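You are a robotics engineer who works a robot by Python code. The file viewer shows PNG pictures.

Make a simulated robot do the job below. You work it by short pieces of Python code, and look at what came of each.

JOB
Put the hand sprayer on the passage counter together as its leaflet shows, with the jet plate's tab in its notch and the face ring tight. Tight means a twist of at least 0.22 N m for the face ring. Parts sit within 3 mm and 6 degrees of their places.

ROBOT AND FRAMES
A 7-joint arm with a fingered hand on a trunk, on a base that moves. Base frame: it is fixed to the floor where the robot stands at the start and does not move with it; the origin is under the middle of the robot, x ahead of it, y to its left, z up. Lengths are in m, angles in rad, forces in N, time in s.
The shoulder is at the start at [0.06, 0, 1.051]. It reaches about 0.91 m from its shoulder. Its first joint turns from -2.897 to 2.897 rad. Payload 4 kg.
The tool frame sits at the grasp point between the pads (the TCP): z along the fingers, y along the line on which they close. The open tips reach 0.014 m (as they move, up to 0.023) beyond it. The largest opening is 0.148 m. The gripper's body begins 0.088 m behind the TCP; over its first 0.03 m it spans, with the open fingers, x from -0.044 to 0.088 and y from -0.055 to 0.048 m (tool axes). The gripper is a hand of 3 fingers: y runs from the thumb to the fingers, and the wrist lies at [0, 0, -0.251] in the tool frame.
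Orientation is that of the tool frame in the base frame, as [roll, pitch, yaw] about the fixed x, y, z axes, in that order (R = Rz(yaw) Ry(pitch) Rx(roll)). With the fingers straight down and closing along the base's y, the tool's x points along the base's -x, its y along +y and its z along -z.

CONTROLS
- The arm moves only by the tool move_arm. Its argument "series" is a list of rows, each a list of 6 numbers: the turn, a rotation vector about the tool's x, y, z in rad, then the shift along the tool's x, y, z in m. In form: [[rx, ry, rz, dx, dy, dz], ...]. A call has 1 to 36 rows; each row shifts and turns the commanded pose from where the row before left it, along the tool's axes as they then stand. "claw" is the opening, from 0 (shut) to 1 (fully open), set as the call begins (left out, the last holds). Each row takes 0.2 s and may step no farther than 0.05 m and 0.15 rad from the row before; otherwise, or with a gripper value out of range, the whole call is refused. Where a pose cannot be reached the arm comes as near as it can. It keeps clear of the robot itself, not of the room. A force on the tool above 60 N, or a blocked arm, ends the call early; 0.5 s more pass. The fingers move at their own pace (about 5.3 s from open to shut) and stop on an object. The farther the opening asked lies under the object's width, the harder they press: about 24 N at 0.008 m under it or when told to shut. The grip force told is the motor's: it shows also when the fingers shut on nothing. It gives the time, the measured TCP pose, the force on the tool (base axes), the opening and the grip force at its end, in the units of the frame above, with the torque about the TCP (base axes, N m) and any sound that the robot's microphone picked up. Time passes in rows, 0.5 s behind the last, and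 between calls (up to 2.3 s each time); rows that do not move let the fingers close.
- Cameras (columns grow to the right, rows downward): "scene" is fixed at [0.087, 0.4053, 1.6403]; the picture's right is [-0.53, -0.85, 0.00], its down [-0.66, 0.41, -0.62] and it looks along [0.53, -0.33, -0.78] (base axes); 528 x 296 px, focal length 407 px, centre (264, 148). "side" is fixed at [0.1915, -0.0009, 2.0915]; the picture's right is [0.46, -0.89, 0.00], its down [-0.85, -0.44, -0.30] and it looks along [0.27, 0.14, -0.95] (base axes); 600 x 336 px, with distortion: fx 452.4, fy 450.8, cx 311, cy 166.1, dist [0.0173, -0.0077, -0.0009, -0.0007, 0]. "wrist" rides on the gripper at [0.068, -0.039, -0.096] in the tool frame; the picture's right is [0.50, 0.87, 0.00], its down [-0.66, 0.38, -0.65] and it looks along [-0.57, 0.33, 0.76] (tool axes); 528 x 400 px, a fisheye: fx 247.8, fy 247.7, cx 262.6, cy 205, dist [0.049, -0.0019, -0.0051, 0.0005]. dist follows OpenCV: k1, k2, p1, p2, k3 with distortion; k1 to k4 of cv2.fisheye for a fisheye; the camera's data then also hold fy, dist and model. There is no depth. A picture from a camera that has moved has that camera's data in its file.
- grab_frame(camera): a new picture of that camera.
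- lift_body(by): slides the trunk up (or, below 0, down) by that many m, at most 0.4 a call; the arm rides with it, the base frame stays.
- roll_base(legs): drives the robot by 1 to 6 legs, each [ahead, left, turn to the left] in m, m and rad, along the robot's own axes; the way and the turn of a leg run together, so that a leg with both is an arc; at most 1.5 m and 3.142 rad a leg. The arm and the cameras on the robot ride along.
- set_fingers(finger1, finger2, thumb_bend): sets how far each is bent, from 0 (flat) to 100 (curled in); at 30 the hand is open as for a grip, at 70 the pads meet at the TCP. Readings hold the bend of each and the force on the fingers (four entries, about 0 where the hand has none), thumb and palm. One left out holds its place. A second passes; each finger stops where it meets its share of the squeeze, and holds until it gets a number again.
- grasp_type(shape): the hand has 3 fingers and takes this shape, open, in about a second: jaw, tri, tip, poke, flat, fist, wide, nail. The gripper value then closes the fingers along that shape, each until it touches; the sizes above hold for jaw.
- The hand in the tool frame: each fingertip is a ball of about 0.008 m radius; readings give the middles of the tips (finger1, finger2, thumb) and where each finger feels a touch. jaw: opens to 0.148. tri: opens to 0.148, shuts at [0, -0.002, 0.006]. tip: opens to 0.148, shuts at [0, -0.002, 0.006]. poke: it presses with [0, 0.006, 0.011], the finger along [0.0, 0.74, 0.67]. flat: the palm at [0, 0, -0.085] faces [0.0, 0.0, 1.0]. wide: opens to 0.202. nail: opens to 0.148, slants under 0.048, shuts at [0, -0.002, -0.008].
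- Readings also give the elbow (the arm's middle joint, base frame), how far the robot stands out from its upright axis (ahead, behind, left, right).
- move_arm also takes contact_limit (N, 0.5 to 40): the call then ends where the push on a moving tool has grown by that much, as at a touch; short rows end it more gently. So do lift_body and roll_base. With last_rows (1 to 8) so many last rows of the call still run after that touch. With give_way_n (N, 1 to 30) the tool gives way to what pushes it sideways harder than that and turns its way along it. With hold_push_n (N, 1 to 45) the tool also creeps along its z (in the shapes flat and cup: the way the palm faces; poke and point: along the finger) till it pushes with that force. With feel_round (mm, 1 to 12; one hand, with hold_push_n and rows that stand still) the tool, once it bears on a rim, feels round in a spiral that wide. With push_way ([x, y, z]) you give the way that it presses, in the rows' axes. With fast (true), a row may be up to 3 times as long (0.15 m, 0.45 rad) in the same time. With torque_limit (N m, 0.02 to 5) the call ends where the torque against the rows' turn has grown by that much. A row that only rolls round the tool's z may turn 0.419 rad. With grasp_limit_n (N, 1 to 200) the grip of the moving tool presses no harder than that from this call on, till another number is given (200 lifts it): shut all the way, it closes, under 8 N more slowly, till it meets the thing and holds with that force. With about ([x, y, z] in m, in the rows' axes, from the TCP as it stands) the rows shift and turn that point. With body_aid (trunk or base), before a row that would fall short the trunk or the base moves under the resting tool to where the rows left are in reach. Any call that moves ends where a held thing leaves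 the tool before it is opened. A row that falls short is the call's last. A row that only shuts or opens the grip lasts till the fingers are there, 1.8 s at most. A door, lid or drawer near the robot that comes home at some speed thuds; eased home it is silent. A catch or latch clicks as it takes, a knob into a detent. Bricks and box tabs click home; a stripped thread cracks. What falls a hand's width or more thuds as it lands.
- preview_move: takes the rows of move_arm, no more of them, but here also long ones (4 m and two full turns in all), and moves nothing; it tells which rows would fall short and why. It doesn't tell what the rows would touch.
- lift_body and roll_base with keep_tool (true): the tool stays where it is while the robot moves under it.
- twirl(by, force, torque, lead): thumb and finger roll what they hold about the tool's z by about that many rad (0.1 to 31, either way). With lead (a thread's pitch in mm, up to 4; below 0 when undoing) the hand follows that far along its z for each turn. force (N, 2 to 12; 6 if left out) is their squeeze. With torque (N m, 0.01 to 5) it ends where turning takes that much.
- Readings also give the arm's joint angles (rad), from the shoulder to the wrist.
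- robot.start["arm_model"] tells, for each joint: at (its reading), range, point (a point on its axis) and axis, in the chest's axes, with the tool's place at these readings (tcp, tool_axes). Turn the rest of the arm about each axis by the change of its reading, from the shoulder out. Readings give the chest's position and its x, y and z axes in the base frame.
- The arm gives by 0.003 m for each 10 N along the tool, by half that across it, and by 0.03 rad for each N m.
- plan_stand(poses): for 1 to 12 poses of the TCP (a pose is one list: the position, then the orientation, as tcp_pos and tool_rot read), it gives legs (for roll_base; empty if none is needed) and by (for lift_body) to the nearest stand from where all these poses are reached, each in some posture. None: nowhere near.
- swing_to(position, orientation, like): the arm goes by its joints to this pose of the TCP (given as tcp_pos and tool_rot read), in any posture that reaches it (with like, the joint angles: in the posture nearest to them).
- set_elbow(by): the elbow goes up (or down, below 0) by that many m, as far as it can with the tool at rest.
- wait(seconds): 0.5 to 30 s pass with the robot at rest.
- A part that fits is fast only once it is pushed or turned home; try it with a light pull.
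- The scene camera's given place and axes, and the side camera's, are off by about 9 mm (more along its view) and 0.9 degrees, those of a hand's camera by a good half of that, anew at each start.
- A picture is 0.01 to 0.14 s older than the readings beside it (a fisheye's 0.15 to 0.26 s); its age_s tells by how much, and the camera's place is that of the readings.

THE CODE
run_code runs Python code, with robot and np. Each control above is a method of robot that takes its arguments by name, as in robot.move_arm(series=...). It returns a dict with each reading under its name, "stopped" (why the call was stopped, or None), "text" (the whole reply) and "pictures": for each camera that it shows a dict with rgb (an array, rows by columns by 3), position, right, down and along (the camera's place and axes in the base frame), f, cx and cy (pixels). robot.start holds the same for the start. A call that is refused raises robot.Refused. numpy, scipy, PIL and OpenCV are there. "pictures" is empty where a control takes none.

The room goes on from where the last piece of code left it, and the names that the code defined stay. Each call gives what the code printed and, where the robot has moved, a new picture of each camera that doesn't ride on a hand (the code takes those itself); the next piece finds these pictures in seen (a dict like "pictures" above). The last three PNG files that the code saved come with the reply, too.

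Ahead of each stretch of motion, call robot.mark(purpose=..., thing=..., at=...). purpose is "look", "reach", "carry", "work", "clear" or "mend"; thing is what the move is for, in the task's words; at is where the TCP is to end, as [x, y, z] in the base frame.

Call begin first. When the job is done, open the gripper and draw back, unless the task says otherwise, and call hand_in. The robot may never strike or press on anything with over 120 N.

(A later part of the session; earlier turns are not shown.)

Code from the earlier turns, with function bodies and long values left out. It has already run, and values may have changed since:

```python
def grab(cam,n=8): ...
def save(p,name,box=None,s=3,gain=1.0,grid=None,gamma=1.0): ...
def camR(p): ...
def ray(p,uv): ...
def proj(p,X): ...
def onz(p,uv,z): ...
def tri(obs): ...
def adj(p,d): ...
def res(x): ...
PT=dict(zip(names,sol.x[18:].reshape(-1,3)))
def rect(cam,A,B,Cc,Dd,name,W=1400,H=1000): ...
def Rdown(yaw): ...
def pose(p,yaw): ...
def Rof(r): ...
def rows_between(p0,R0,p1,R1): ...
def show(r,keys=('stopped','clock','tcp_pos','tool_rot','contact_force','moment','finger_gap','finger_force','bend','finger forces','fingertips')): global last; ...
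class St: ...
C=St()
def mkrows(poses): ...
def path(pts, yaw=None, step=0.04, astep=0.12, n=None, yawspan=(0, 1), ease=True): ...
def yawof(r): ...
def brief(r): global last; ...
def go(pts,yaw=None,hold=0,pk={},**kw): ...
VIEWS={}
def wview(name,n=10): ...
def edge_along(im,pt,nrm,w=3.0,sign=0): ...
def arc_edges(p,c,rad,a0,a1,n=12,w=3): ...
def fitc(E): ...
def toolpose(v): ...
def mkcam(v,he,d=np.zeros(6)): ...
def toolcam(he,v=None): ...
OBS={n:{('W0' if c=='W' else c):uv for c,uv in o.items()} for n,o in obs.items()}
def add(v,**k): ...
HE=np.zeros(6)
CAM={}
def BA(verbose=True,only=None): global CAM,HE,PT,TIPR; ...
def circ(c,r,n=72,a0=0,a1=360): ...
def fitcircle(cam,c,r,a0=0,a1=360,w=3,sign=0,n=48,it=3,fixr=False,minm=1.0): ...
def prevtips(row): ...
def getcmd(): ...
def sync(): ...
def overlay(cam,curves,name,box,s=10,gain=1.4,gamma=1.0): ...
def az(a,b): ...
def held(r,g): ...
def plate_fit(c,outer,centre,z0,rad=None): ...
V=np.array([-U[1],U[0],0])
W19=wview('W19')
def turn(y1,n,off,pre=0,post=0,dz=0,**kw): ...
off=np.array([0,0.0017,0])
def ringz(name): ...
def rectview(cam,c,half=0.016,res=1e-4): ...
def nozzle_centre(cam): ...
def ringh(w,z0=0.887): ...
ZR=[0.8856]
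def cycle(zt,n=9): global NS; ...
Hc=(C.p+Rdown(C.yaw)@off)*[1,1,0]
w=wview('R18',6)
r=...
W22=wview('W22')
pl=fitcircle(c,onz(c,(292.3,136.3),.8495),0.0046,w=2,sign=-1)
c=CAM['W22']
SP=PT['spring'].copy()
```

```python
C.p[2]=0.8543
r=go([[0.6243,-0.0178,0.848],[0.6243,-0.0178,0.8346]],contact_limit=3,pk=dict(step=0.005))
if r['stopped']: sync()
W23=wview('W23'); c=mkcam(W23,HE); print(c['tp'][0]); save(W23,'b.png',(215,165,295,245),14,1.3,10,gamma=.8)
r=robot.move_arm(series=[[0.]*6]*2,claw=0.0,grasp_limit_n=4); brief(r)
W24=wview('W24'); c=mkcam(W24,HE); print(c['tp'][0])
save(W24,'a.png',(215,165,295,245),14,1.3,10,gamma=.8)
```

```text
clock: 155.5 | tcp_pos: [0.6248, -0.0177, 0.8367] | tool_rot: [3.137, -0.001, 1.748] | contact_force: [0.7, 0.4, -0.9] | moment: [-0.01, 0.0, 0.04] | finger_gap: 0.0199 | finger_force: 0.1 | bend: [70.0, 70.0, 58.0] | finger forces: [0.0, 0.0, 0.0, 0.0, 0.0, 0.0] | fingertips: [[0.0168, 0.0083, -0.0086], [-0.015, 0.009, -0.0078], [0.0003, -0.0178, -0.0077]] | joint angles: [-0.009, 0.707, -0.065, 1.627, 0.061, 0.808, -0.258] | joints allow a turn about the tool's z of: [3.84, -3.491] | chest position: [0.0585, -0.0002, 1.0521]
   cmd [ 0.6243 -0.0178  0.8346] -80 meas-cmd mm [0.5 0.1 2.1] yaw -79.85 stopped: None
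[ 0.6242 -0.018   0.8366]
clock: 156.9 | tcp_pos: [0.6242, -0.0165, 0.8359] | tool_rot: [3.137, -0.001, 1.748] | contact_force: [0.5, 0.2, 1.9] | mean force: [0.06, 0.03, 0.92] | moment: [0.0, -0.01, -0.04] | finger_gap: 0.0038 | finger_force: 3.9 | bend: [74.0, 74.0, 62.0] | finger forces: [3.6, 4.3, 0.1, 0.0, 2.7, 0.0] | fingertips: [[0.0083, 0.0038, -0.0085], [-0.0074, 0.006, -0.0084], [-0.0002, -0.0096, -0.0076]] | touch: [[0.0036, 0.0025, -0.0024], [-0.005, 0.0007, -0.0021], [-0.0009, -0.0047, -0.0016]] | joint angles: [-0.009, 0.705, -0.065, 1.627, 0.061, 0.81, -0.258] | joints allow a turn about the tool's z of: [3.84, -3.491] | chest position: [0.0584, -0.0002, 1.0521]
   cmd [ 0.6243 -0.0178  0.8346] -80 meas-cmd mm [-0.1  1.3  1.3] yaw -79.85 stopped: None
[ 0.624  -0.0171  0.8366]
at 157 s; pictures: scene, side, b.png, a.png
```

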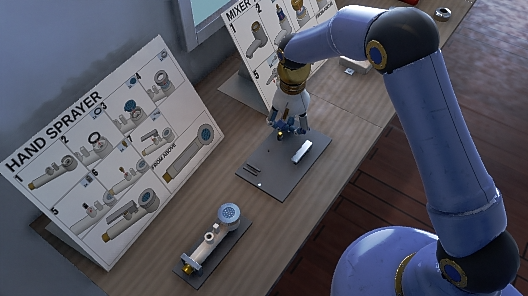

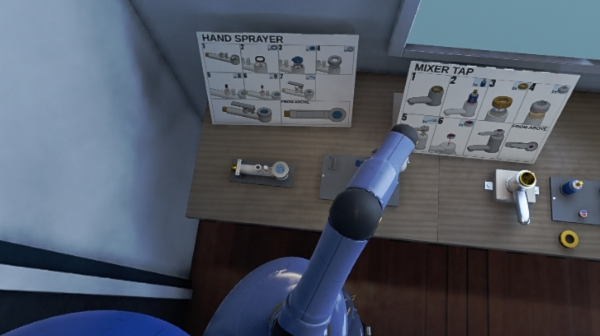

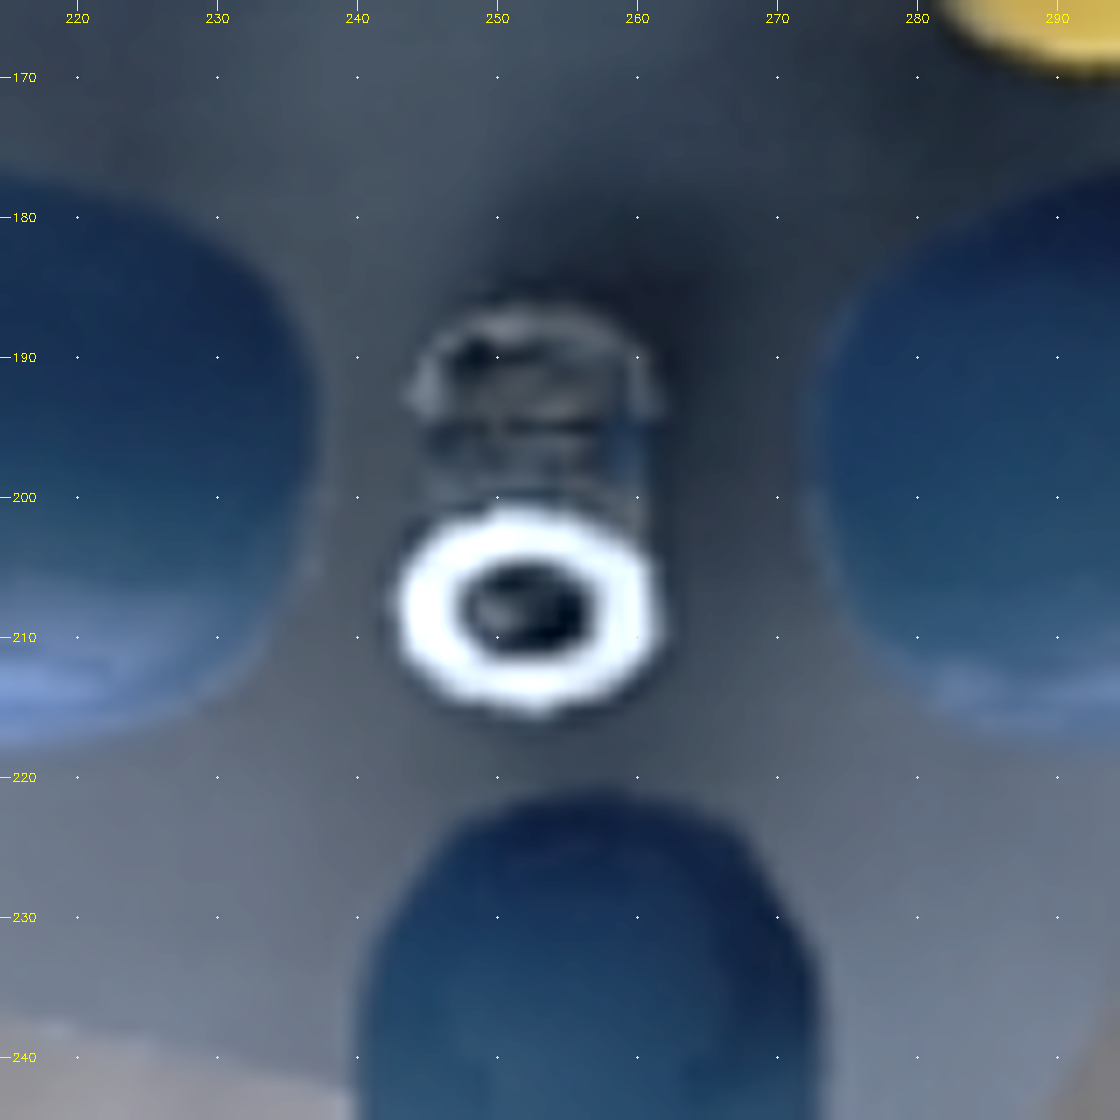

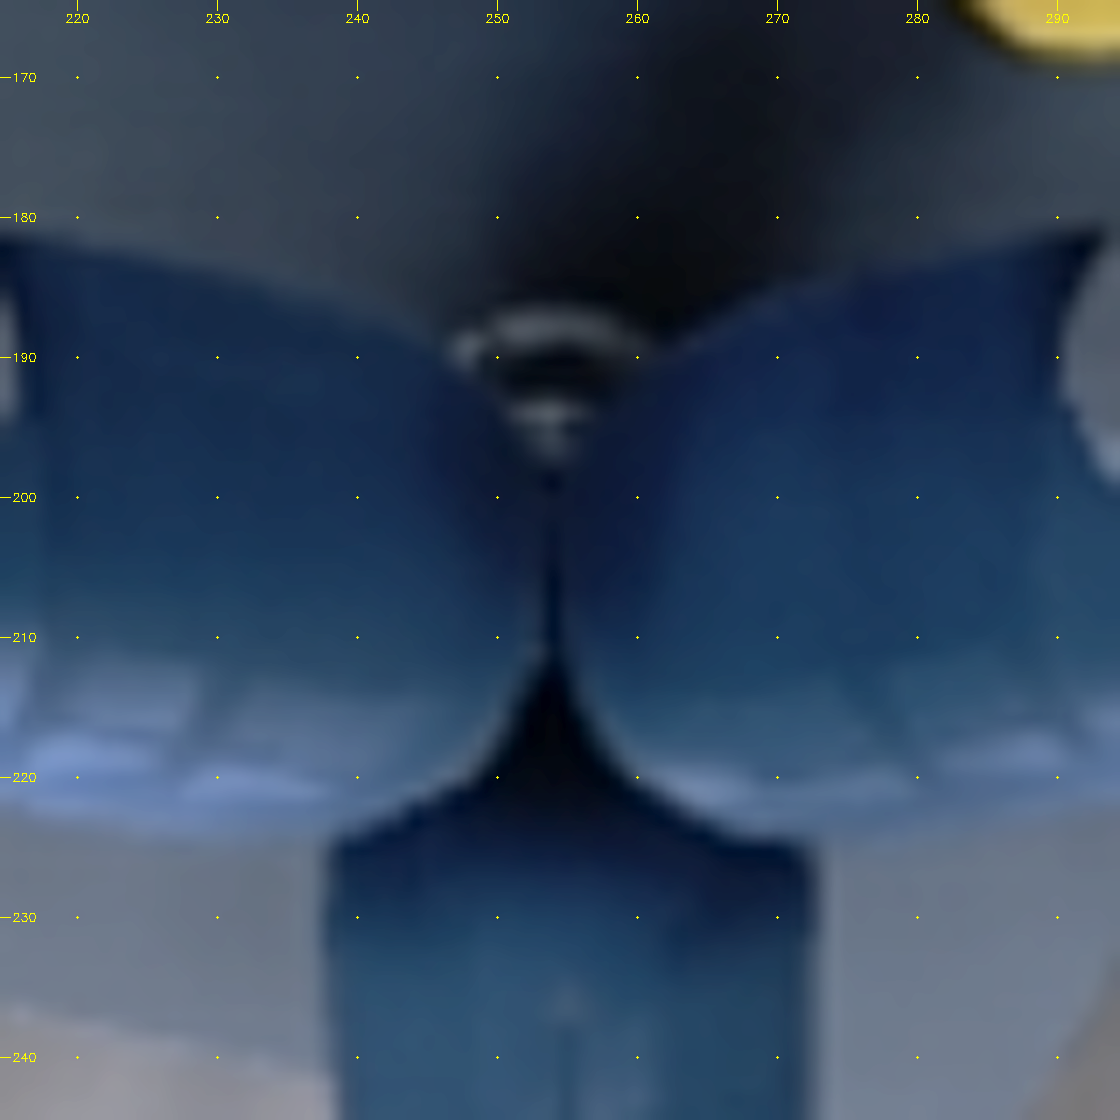

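```python
VV=PT['valve'].copy()
robot.mark(purpose='carry',thing='valve spring of the hand sprayer',at=[float(VV[0]),float(VV[1]),0.879])
r=go([C.p+[0,0,0.028]],pk=dict(n=4,ease=True))
W25=wview('W25'); save(W25,'a.png',(215,145,295,235),12,1.3,10,gamma=.8)
```

```text
clock: 158.0 | tcp_pos: [0.6247, -0.0164, 0.8629] | tool_rot: [3.135, -0.001, 1.748] | contact_force: [-0.6, 0.1, -0.3] | moment: [0.01, -0.01, -0.06] | finger_gap: 0.0038 | finger_force: 4.2 | bend: [74.0, 74.0, 62.0] | finger forces: [2.7, 3.3, 0.1, 0.1, 2.7, 0.1] | fingertips: [[0.0073, 0.005, -0.0081], [-0.0074, 0.006, -0.0084], [-0.0002, -0.0096, -0.0076]] | touch: [[0.0029, 0.0028, -0.0014], [-0.005, 0.0006, -0.0022], [-0.0009, -0.0051, -0.0014]] | joint angles: [-0.012, 0.658, -0.066, 1.616, 0.058, 0.864, -0.253] | joints allow a turn about the tool's z of: [3.84, -3.491] | chest position: [0.0584, -0.0003, 1.0521]
   cmd [ 0.6243 -0.0178  0.8626] -80 meas-cmd mm [0.4 1.4 0.3] yaw -79.85 stopped: None
at 158 s; pictures: scene, side, a.png
```

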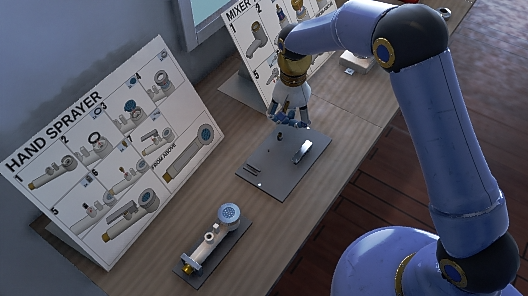

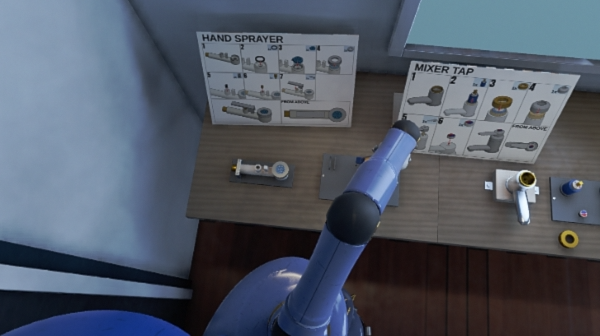

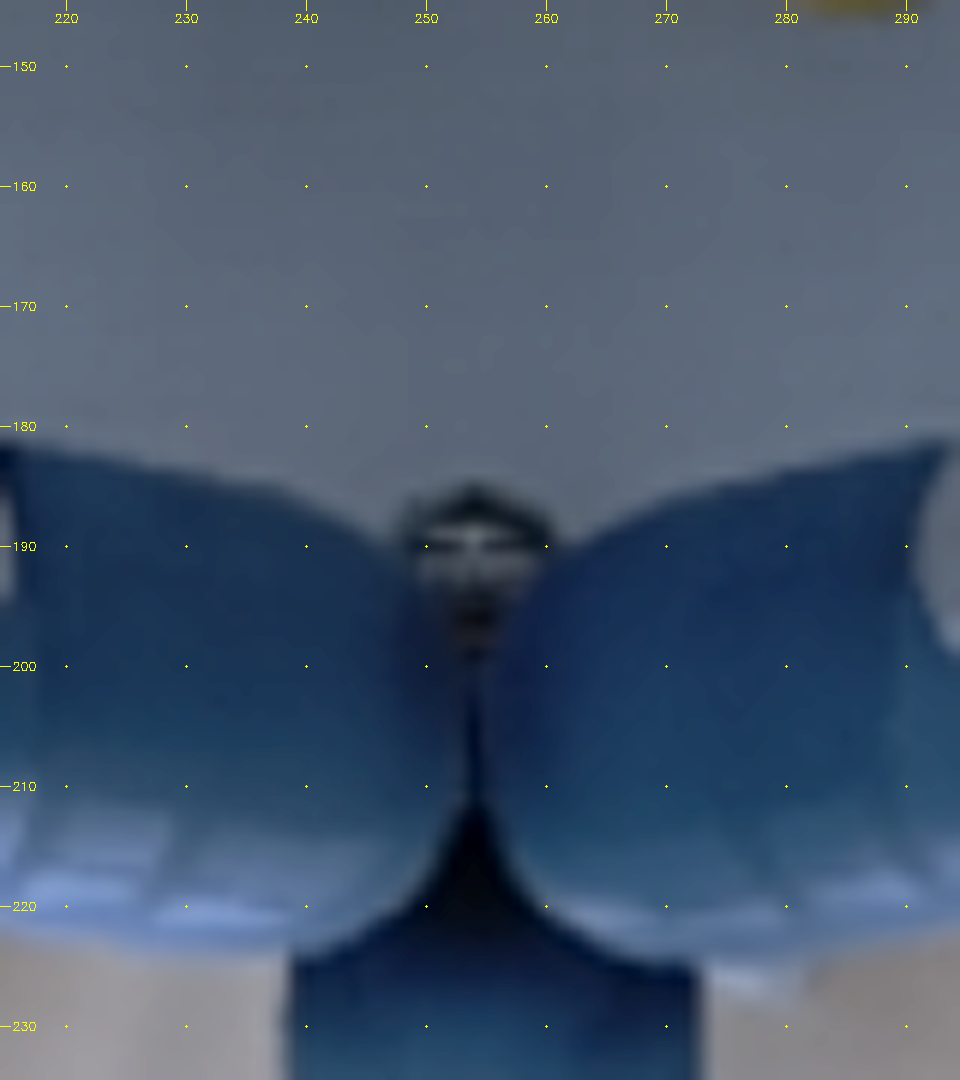

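```python
q=np.array([VV[0]+0.0003,VV[1]-0.0005,0])
r=go([[0.622,-0.014,0.925],q+[0,0,0.945],q+[0,0,0.897]],yaw=-38,pk=dict(step=0.03,yawspan=(0.05,0.9)))
W26=wview('W26'); c=mkcam(W26,HE); print(c['tp'][0])
overlay(c,[circ(VV,.0093,36),circ(VV,.0052,24),PT['post']],'a.png',(185,150,295,245),s=11,gamma=.8)
save(W26,'b.png',None,2.5,1.1,20)
```

```text
clock: 162.4 | tcp_pos: [0.4458, 0.3045, 0.8972] | tool_rot: [-3.141, 0.002, 2.475] | contact_force: [-0.7, -0.1, -0.3] | moment: [-0.01, 0.01, 0.01] | finger_gap: 0.0039 | finger_force: 3.5 | bend: [74.0, 74.0, 62.0] | finger forces: [1.4, 2.3, 0.0, 0.1, 2.7, 0.0] | fingertips: [[0.0078, 0.0041, -0.0078], [-0.0074, 0.006, -0.0084], [-0.0002, -0.0096, -0.0076]] | touch: [[0.0031, 0.0025, -0.0018], [-0.0046, -0.0006, -0.0008], [-0.0007, -0.0046, -0.0019]] | joint angles: [-0.572, 0.466, 0.216, 1.847, -0.133, 0.845, -0.047] | joints allow a turn about the tool's z of: [4.014, -3.665] | chest position: [0.0584, -0.0002, 1.0521]
   cmd [0.4472 0.3043 0.897 ] -38 meas-cmd mm [-1.4  0.2  0.2] yaw -38.19 stopped: None
[0.4452 0.3033 0.8977]
at 162 s; pictures: scene, side, a.png, b.png
```

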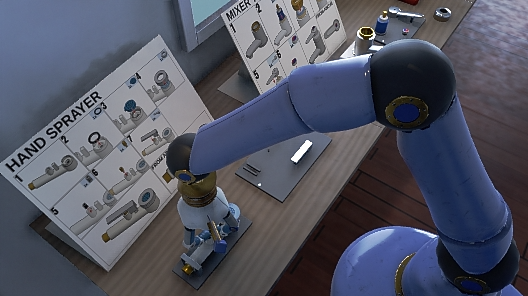

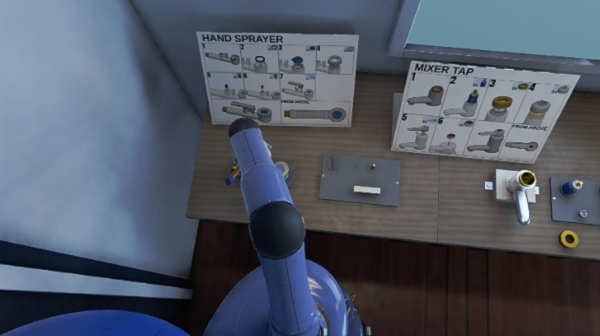

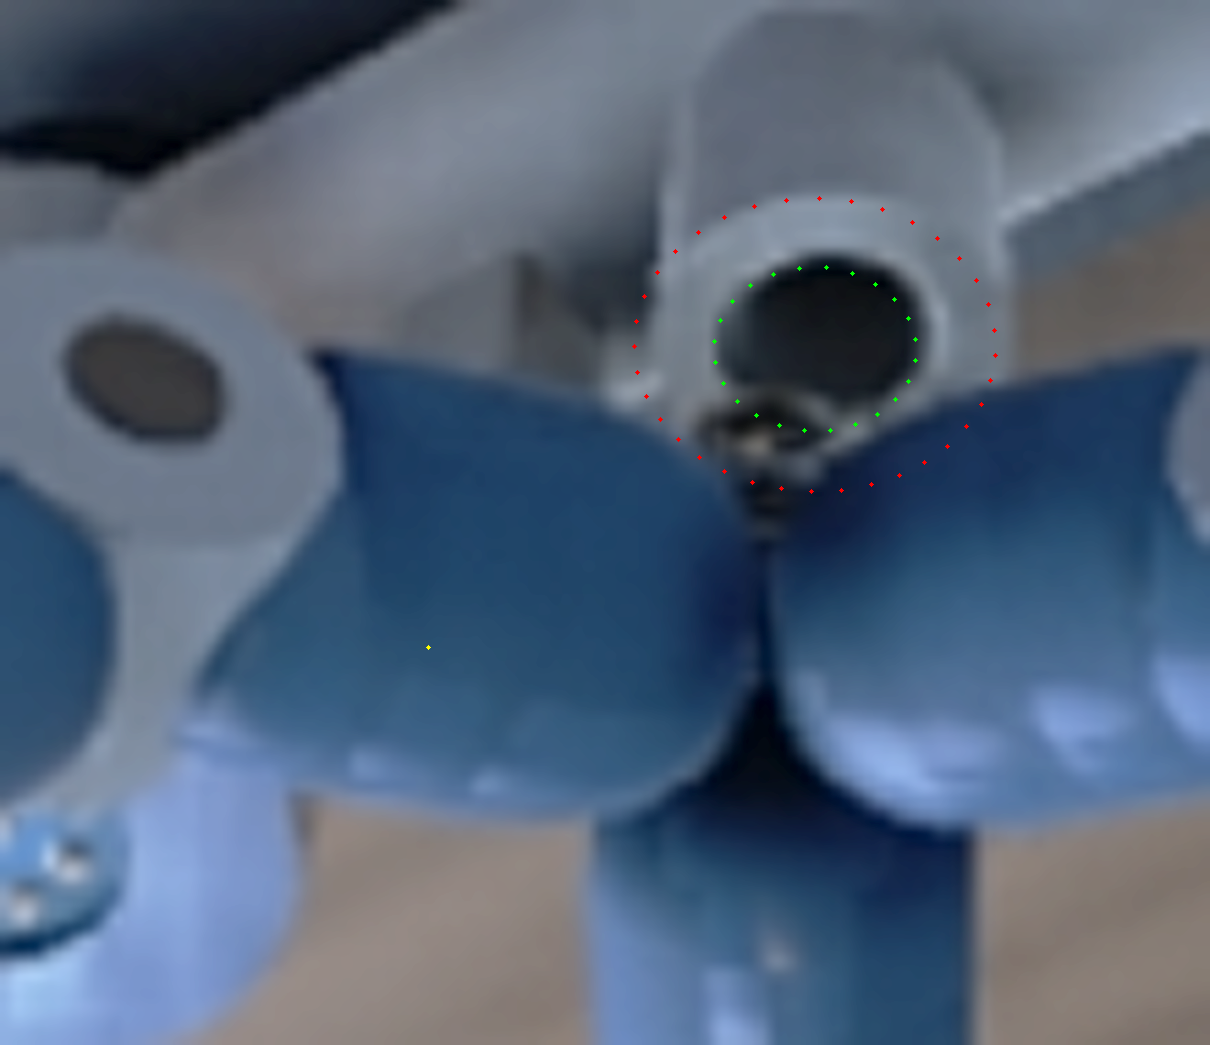

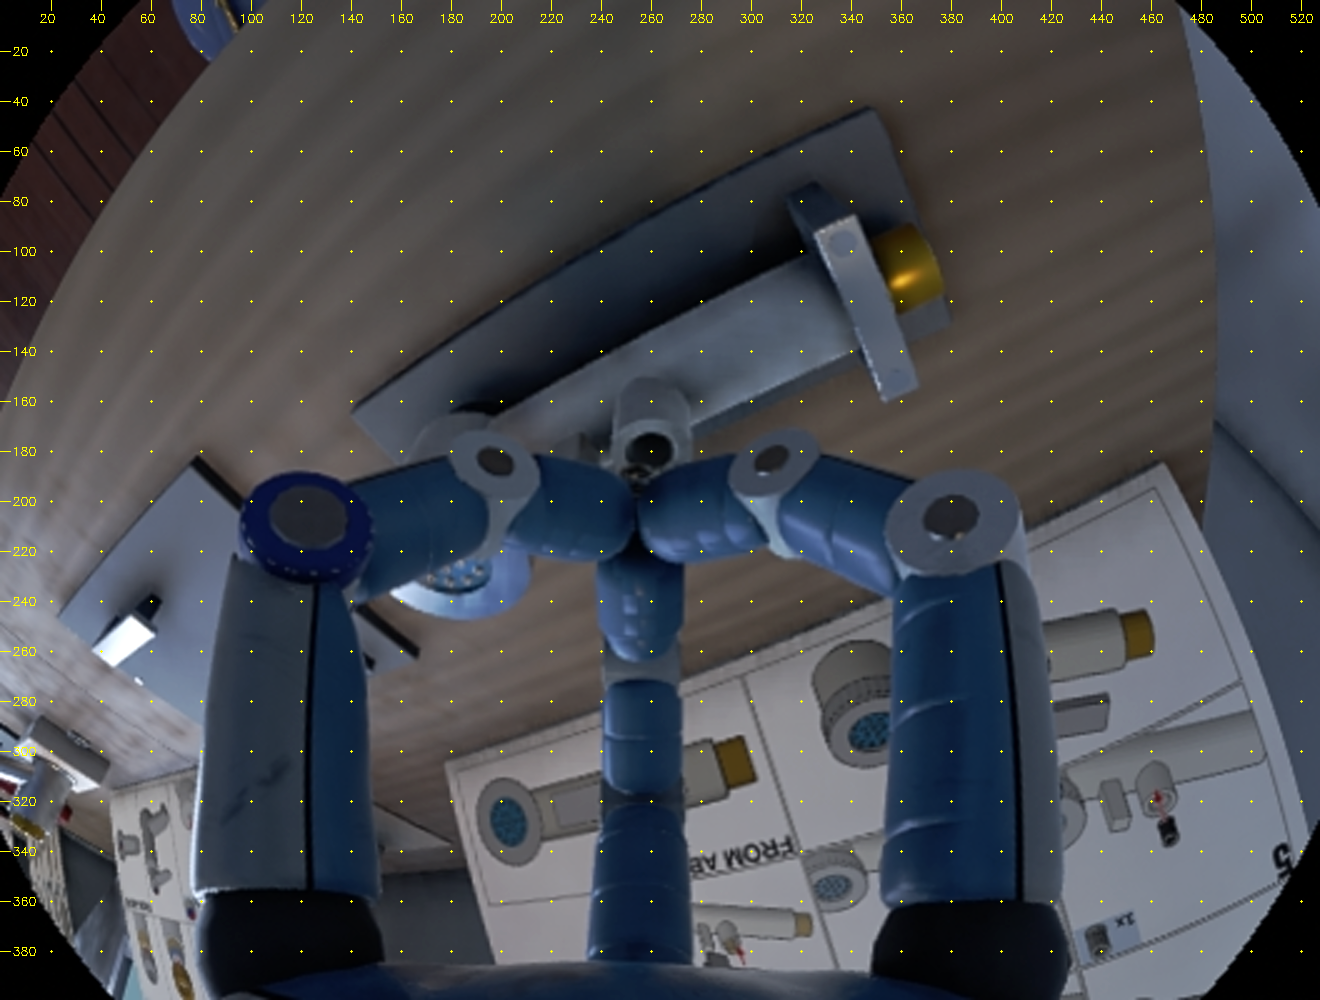

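```python
vo=fitcircle(c,onz(c,(260,180.8),VV[2]),0.0093,a0=75,a1=255,w=1.2,sign=-1,fixr=True); print(vo,proj(c,vo[0]))
vi=fitcircle(c,onz(c,(259.6,180.2),VV[2]-.0008),0.0053,a0=20,a1=270,w=1.5,sign=1); print(vi)
add('W26',valve=tuple(proj(c,(vo[0]+vi[0]+[0,0,.0008])/2)),bFR=(140.3,164.8),tFL=(75.5,184.3),lfBR=(177.2,304.8),tBL=(165,263.5))
BA(verbose=False,only=['valve','post','head','bFR','tFL'])
c=CAM['W26']; tp,R=c['tp']; VV=PT['valve'].copy(); print('tcp',tp)
fw=np.array([*c['along'][:2],0]); fw/=np.linalg.norm(fw)
sb=onz(c,(254.3,185.2),tp[2]-.0097)+0.0045*fw; print('spring bottom',sb,R.T@(sb-tp),'corr',VV-sb)
save(W26,'a.png',(380,170,528,400),5,1.3,10)
save(W26,'b.png',(270,250,365,400),8,1.3,10)
```

```text
(array([0.4466, 0.3057, 0.8777]), 0.0093, 0.135) [260.1912 180.8921]
(array([0.4465, 0.3056, 0.8769]), 0.00507, 0.069)
HE [ 0.0041  0.0021  0.0017 -0.0033 -0.0037  0.0009] sd [0.0003 0.0003 0.0005 0.0013 0.0014 0.0012] tipr 0.008498887606938203 cost 138.66907331616804
jet [0.5105 0.0894 0.8354] [0.3 0.3 0.8] {'S': 0.3, 'D': 0.1, 'W0': 0.5, 'W1': 0.3, 'W2': 0.2, 'W3': 0.4, 'W7': 1.3, 'W11': 0.3}
tFL [0.4578 0.1165 0.8255] [0.3 0.4 0.7] {'S': 0.2, 'D': 0.7, 'W0': 0.1, 'W1': 0.1, 'W7': 0.3, 'W8': 0.8, 'W11': 0.3, 'W13': 0.5, 'W26': 0.7}
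head [0.4705 0.2452 0.8751] [0.4 0.6 0.9] {'S': 0.4, 'D': 0.3, 'W0': 0.4, 'W7': 0.2, 'W10': 0.1}
bFR [0.4517 0.2004 0.8252] [0.4 0.5 0.7] {'S': 0.4, 'D': 0.4, 'W0': 0.4, 'W1': 0.4, 'W7': 0.7, 'W19': 0.2, 'W26': 1.1}
lfBR [0.7008 0.1331 0.823 ] [0.5 0.4 0.8] {'S': 0.8, 'D': 0.2, 'W0': 1.3, 'W1': 0.5, 'W2': 0.4, 'W3': 1.0, 'W11': 0.1, 'W17': 0.4, 'W19': 1.1, 'W26': 0.9}
mxBL [ 0.6897 -0.0053  0.8227] [0.5 0.5 0.8] {'S': 0.5, 'D': 0.6, 'W0': 0.9, 'W1': 0.2, 'W2': 0.7, 'W3': 0.9, 'W7': 0.9, 'W17': 1.7, 'W19': 0.4}
valve [0.4467 0.305  0.878 ] [0.3 0.4 0.8] {'S': 0.1, 'D': 0.3, 'W7': 0.4, 'W8': 0.0, 'W10': 0.2, 'W13': 0.2, 'W19': 0.5, 'W26': 0.1}
post [0.4553 0.2835 0.8878] [0.3 0.4 0.9] {'S': 0.1, 'D': 0.0, 'W7': 0.1, 'W8': 0.3, 'W10': 0.2, 'W13': 0.2, 'W19': 0.7}
tcp [0.4454 0.3027 0.8981]
spring bottom [0.4462 0.3022 0.8884] [-0.001   0.0001  0.0097] corr [ 0.0005  0.0028 -0.0104]
at 162 s; pictures: a.png, b.png
```

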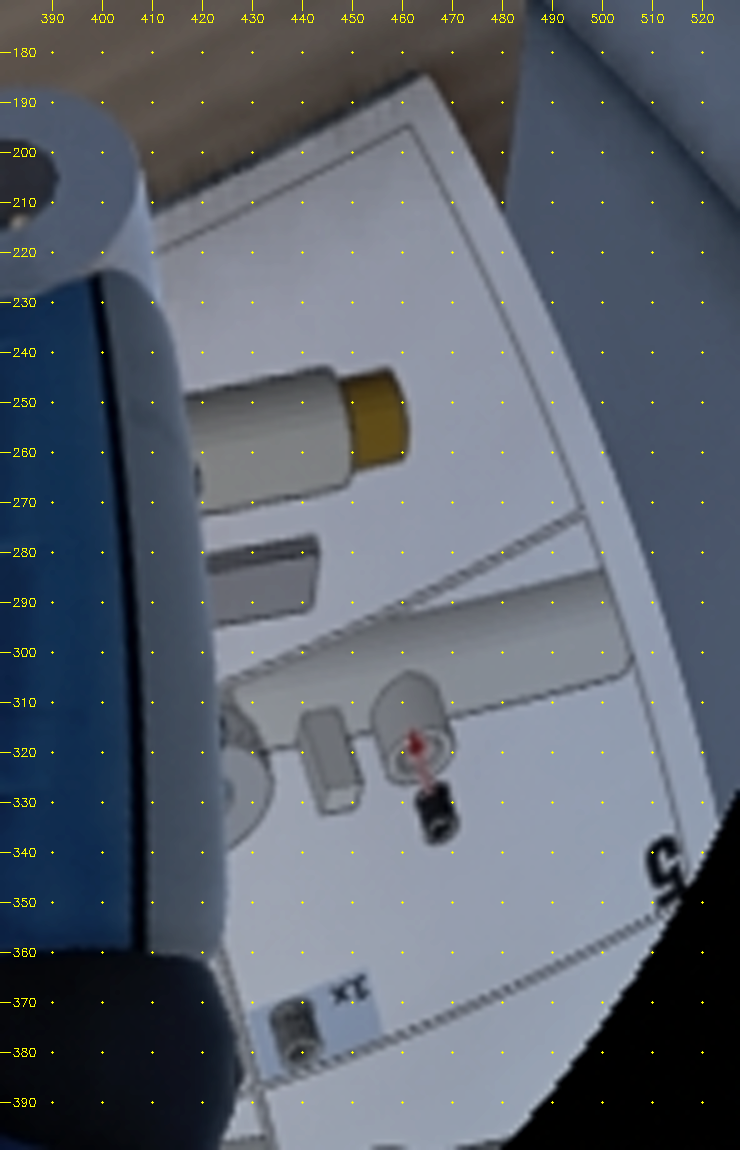

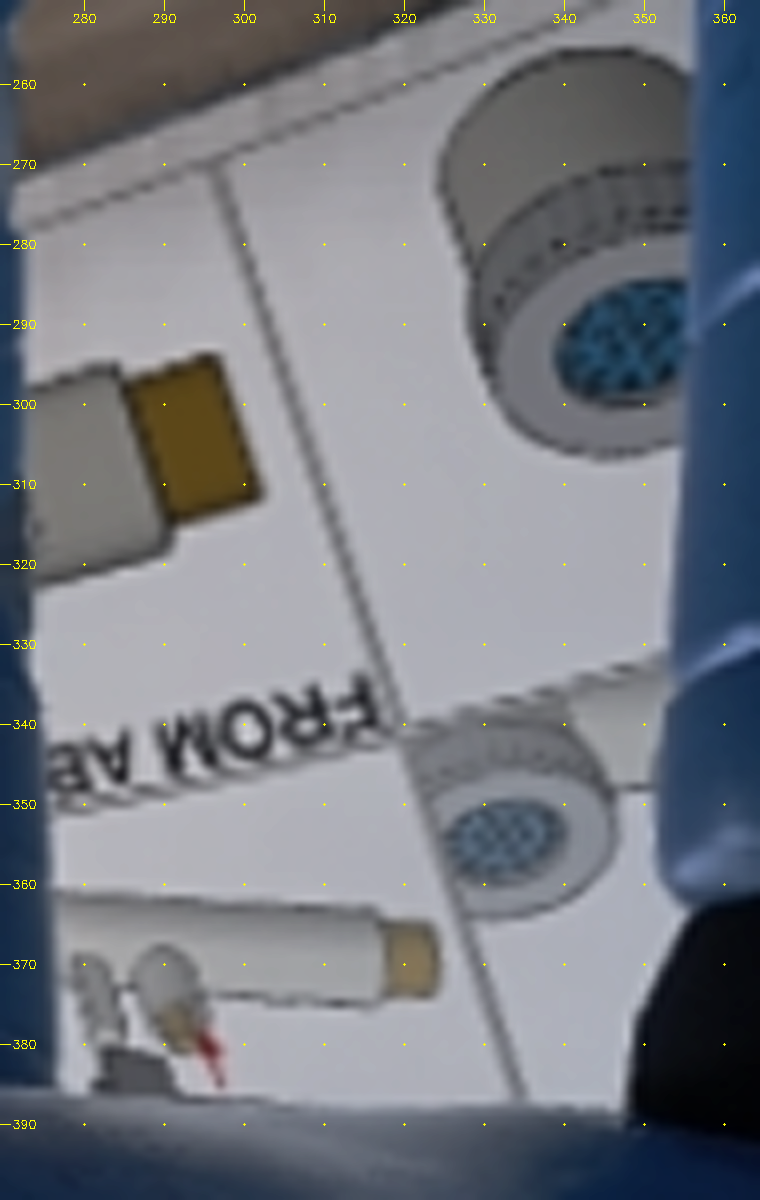

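```python
q=C.p+[0.0007,0.0027,0]
r=go([q-[0,0,.004],q-[0,0,.0082]],pk=dict(n=4))
W27=wview('W27'); c=mkcam(W27,HE); tp,R=c['tp']; print(tp)
vo=fitcircle(c,VV,0.0093,a0=110,a1=235,w=2,sign=-1,fixr=True); print(vo,vo[0]-tp)
overlay(c,[circ(vo[0],.0093,36),circ(vo[0],.0052,24),circ(tp+R@[-.001,.0001,.0097],.0045,24)],'a.png',(225,160,285,220),s=18,gamma=.8)
```

```text
clock: 163.4 | tcp_pos: [0.4472, 0.3078, 0.8908] | tool_rot: [-3.141, 0.002, 2.475] | contact_force: [1.3, -0.8, 0.3] | moment: [0.03, 0.01, -0.05] | finger_gap: 0.0039 | finger_force: 2.7 | bend: [74.0, 74.0, 62.0] | finger forces: [1.4, 2.4, 0.0, 0.1, 2.7, 0.0] | fingertips: [[0.0078, 0.0041, -0.0078], [-0.0074, 0.006, -0.0084], [-0.0002, -0.0096, -0.0076]] | touch: [[0.0038, 0.002, -0.0015], [-0.005, -0.0008, -0.0011], [-0.0014, -0.0044, -0.0022]] | joint angles: [-0.579, 0.487, 0.215, 1.836, -0.136, 0.833, -0.04] | joints allow a turn about the tool's z of: [4.014, -3.665] | chest position: [0.0585, -0.0001, 1.0521]
   cmd [0.4479 0.307  0.8888] -38 meas-cmd mm [-0.7  0.8  2. ] yaw -38.19 stopped: None
[0.4473 0.3064 0.8905]
(array([0.446 , 0.3068, 0.878 ]), 0.0093, 0.288) [-0.0013  0.0004 -0.0125]
at 163 s; pictures: scene, side, a.png
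```

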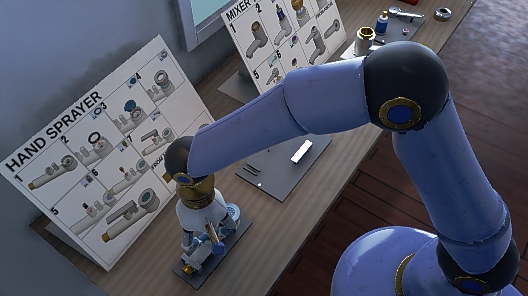

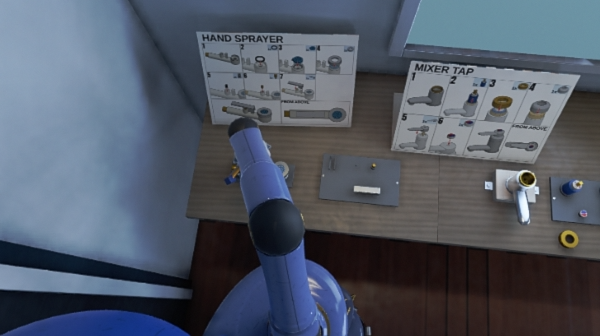

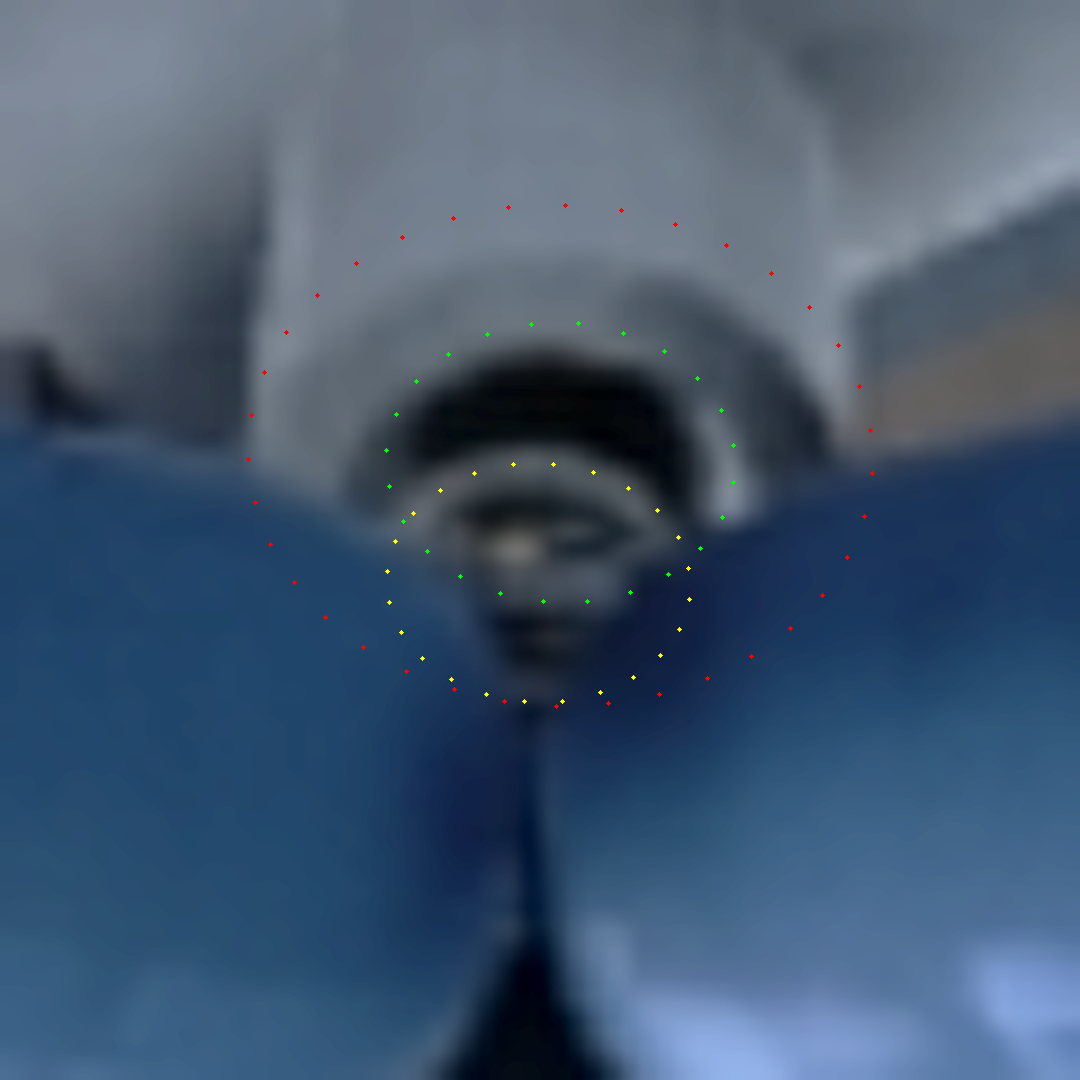

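```python
vb=onz(c,(254.9,173.7),VV[2])+0.0093*fw; sb=onz(c,(254.5,184.3),tp[2]-.0098)+0.0045*fw
print(vb,sb,vb-sb, R.T@(sb-tp))
d=(vb-sb)*[1,1,0]
assert np.linalg.norm(d)<0.0015
q=C.p+d
r=go([q-[0,0,.002],q-[0,0,.004],q-[0,0,.0112]],contact_limit=2.5,pk=dict(step=0.0015,ease=False))
if r['stopped']: sync()
W28=wview('W28'); c=mkcam(W28,HE); tp,R=c['tp']; print(tp)
save(W28,'a.png',(225,160,285,230),16,1.3,10,gamma=.8)
```

```text
[0.4477 0.3063 0.878 ] [0.4477 0.3061 0.8807] [ 0.      0.0002 -0.0027] [-0.0005 -0.      0.0098]
clock: 165.8 | tcp_pos: [0.4478, 0.3081, 0.8796] | tool_rot: [3.141, 0.002, 2.475] | contact_force: [0.3, -1.0, 0.9] | moment: [-0.01, 0.03, -0.02] | finger_gap: 0.004 | finger_force: 3.1 | bend: [74.0, 74.0, 62.0] | finger forces: [1.5, 2.7, 0.1, 0.0, 3.6, 0.1] | fingertips: [[0.0078, 0.0041, -0.0078], [-0.0074, 0.006, -0.0084], [-0.0002, -0.0096, -0.0076]] | touch: [[0.0028, 0.0019, -0.0022], [-0.0043, 0.001, -0.0013], [-0.0011, -0.0059, -0.002]] | joint angles: [-0.585, 0.506, 0.211, 1.845, -0.143, 0.805, -0.033] | joints allow a turn about the tool's z of: [4.014, -3.665] | chest position: [0.0584, -0.0002, 1.0521] | stopped in row 8: the force on the tool changed by as much as was asked; the commanded pose now lies on the row's line, as far along as the tool got
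   cmd [0.4479 0.3072 0.8776] -38 meas-cmd mm [-0.1  0.9  2. ] yaw -38.19 stopped: stopped in row 8: the force on the tool changed by as much as was asked; the commanded pose now lies on the row's line, as far along as the tool got
   synced cmd [0.4469 0.3071 0.8805]
[0.4467 0.307  0.8791]
at 166 s; pictures: scene, side, a.png
```

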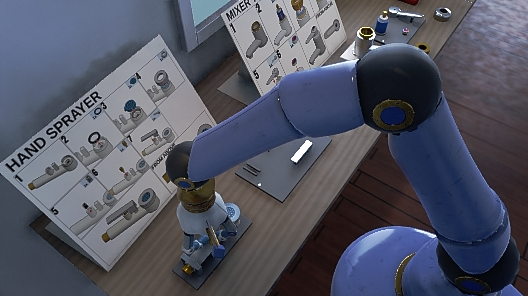

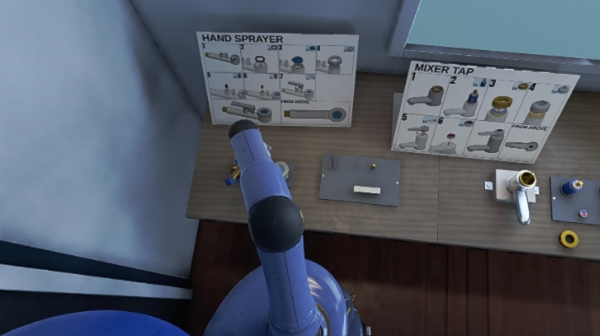

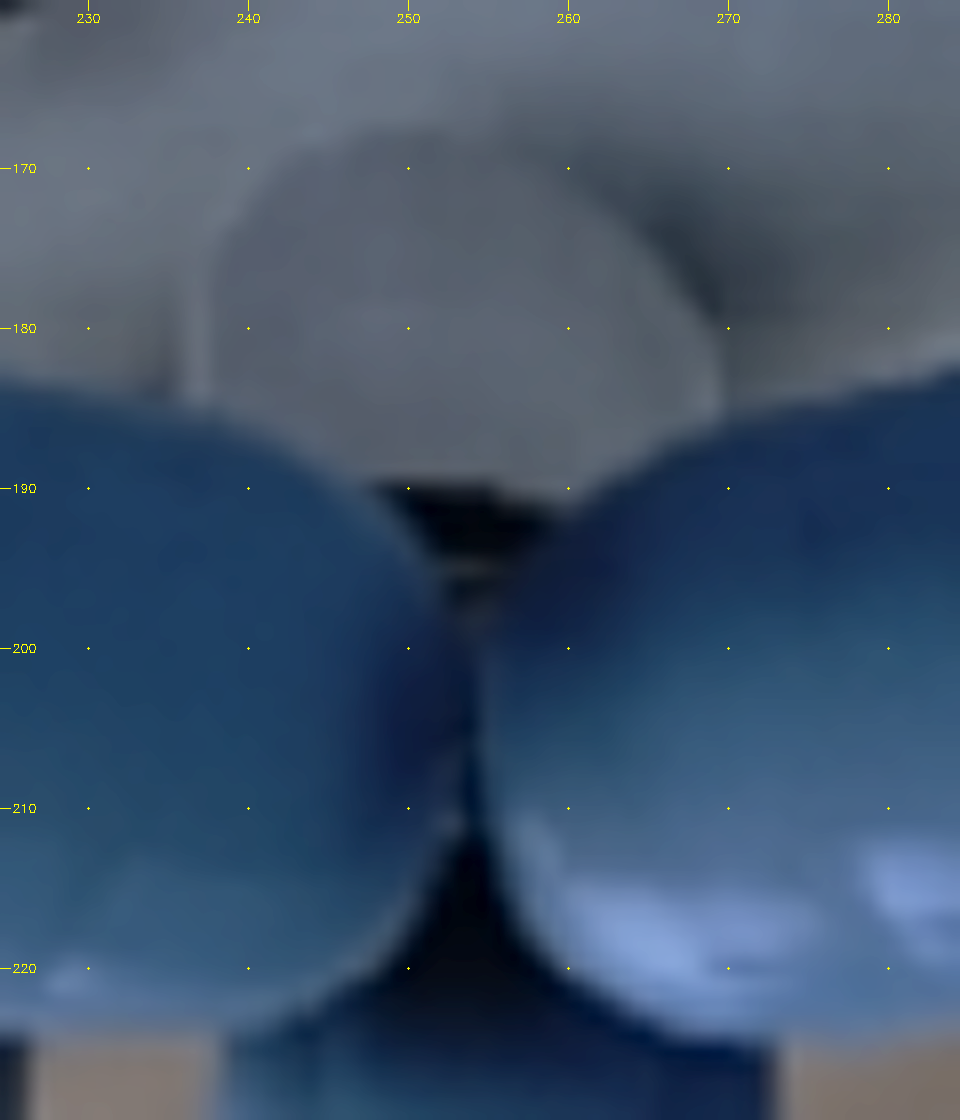

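```python
robot.mark(purpose='clear',thing='valve spring of the hand sprayer',at=[0.447,0.306,0.88])
r=robot.move_arm(series=[[0.]*6]*2,claw=0.135); brief(r)
W29=wview('W29'); c=mkcam(W29,HE); tp,R=c['tp']; print(tp)
save(W29,'a.png',(220,160,290,230),16,1.5,10,gamma=.6)
```

```text
clock: 167.1 | tcp_pos: [0.4478, 0.3083, 0.8792] | tool_rot: [3.141, 0.002, 2.475] | contact_force: [0.1, -0.1, -0.2] | mean force: [-0.06, -0.25, 0.53] | moment: [0.0, -0.05, -0.02] | finger_gap: 0.0209 | finger_force: 0.1 | bend: [70.0, 70.0, 57.0] | finger forces: [0.0, 0.0, 0.0, 0.1, 0.0, 0.0] | fingertips: [[0.0149, 0.009, -0.0073], [-0.0158, 0.008, -0.0074], [0.0003, -0.019, -0.0089]] | joint angles: [-0.585, 0.508, 0.211, 1.845, -0.143, 0.805, -0.033] | joints allow a turn about the tool's z of: [4.014, -3.665] | chest position: [0.0584, -0.0001, 1.0521]
   cmd [0.4469 0.3071 0.8805] -38 meas-cmd mm [ 0.9  1.2 -1.3] yaw -38.19 stopped: None
[0.4467 0.3072 0.8787]
at 167 s; pictures: scene, side, a.png
```

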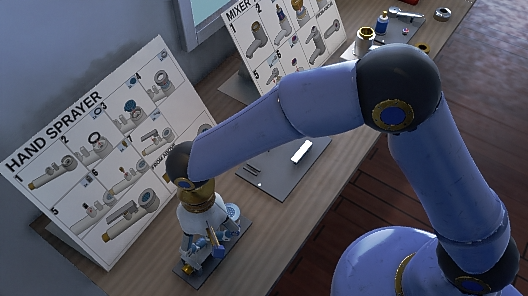

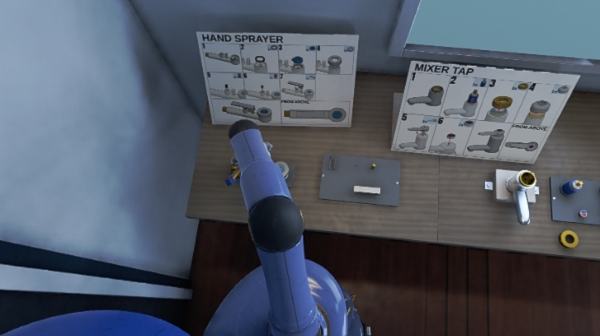

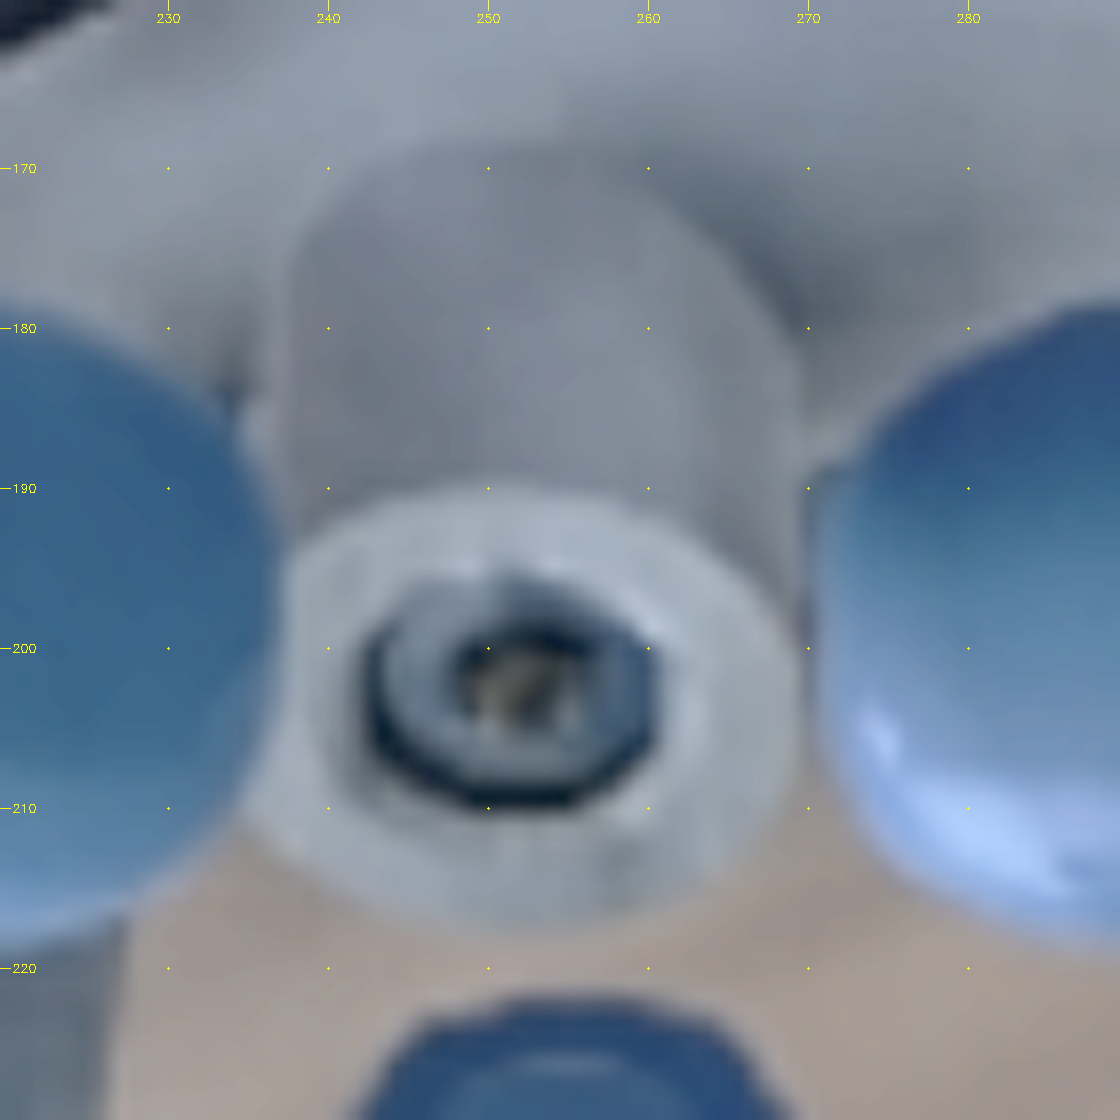

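```python
vo=fitcircle(c,onz(c,(251.3,204),VV[2]),0.0093,a0=-90,a1=200,w=1.5,sign=-1); print(vo,proj(c,vo[0]),vo[0]-tp)
o,d=ray(c,(252.1,201.8)); t=((vo[0]-o)[:2]@d[:2])/(d[:2]@d[:2]); print('spring top',o+t*d)
o,d=ray(CAM['W8'],(256,76.8)); X=VV-0.0051*V; t=((X-o)[:2]@d[:2])/(d[:2]@d[:2]); print('bore floor',o+t*d)
PL=PT['plung'].copy()
C.p=np.array([0.4474,0.3073,0.8795])
robot.mark(purpose='reach',thing='valve plunger of the hand sprayer',at=[float(PL[0]),float(PL[1]),0.844])
r=go([[0.4474,0.3073,0.945],[PL[0],PL[1],0.93],[PL[0],PL[1],0.856]],pk=dict(step=0.03))
W30=wview('W30'); c=mkcam(W30,HE); tp,R=c['tp']; print(tp)
pl=fitcircle(c,PL,0.0045,w=3,sign=-1); print(pl,pl[0]-tp)
overlay(c,[circ(pl[0],.0046,24),circ(pl[0]-[0,0,.011],.0046,24)],'a.png',(215,145,295,225),s=14,gamma=.8); save(W30,'b.png',None,2.5,1.1,20)
```

```text
(array([0.4484, 0.3051, 0.878 ]), 0.00943, 0.089) [251.2894 204.6557] [ 0.0018 -0.0021 -0.0007]
spring top [0.4485 0.3054 0.8757]
bore floor [0.4485 0.3002 0.863 ]
clock: 171.5 | tcp_pos: [0.6141, 0.0196, 0.8546] | tool_rot: [3.141, 0.0, 2.475] | contact_force: [-0.6, -0.4, 0.9] | moment: [-0.02, 0.0, 0.01] | finger_gap: 0.0212 | finger_force: 0.2 | bend: [70.0, 70.0, 57.0] | finger forces: [0.0, 0.0, 0.1, 0.0, 0.0, 0.0] | fingertips: [[0.0149, 0.009, -0.0073], [-0.0158, 0.008, -0.0074], [0.0003, -0.019, -0.0089]] | joint angles: [0.031, 0.651, 0.094, 1.662, -0.079, 0.833, -0.808] | joints allow a turn about the tool's z of: [4.538, -2.793] | chest position: [0.0585, -0.0002, 1.0521]
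   cmd [0.6144 0.0185 0.856 ] -38 meas-cmd mm [-0.3  1.1 -1.4] yaw -38.19 stopped: None
[0.6138 0.0192 0.8545]
(array([0.6127, 0.0187, 0.8492]), 0.00393, 0.127) [-0.0012 -0.0004 -0.0053]
at 172 s; pictures: scene, side, a.png, b.png
```

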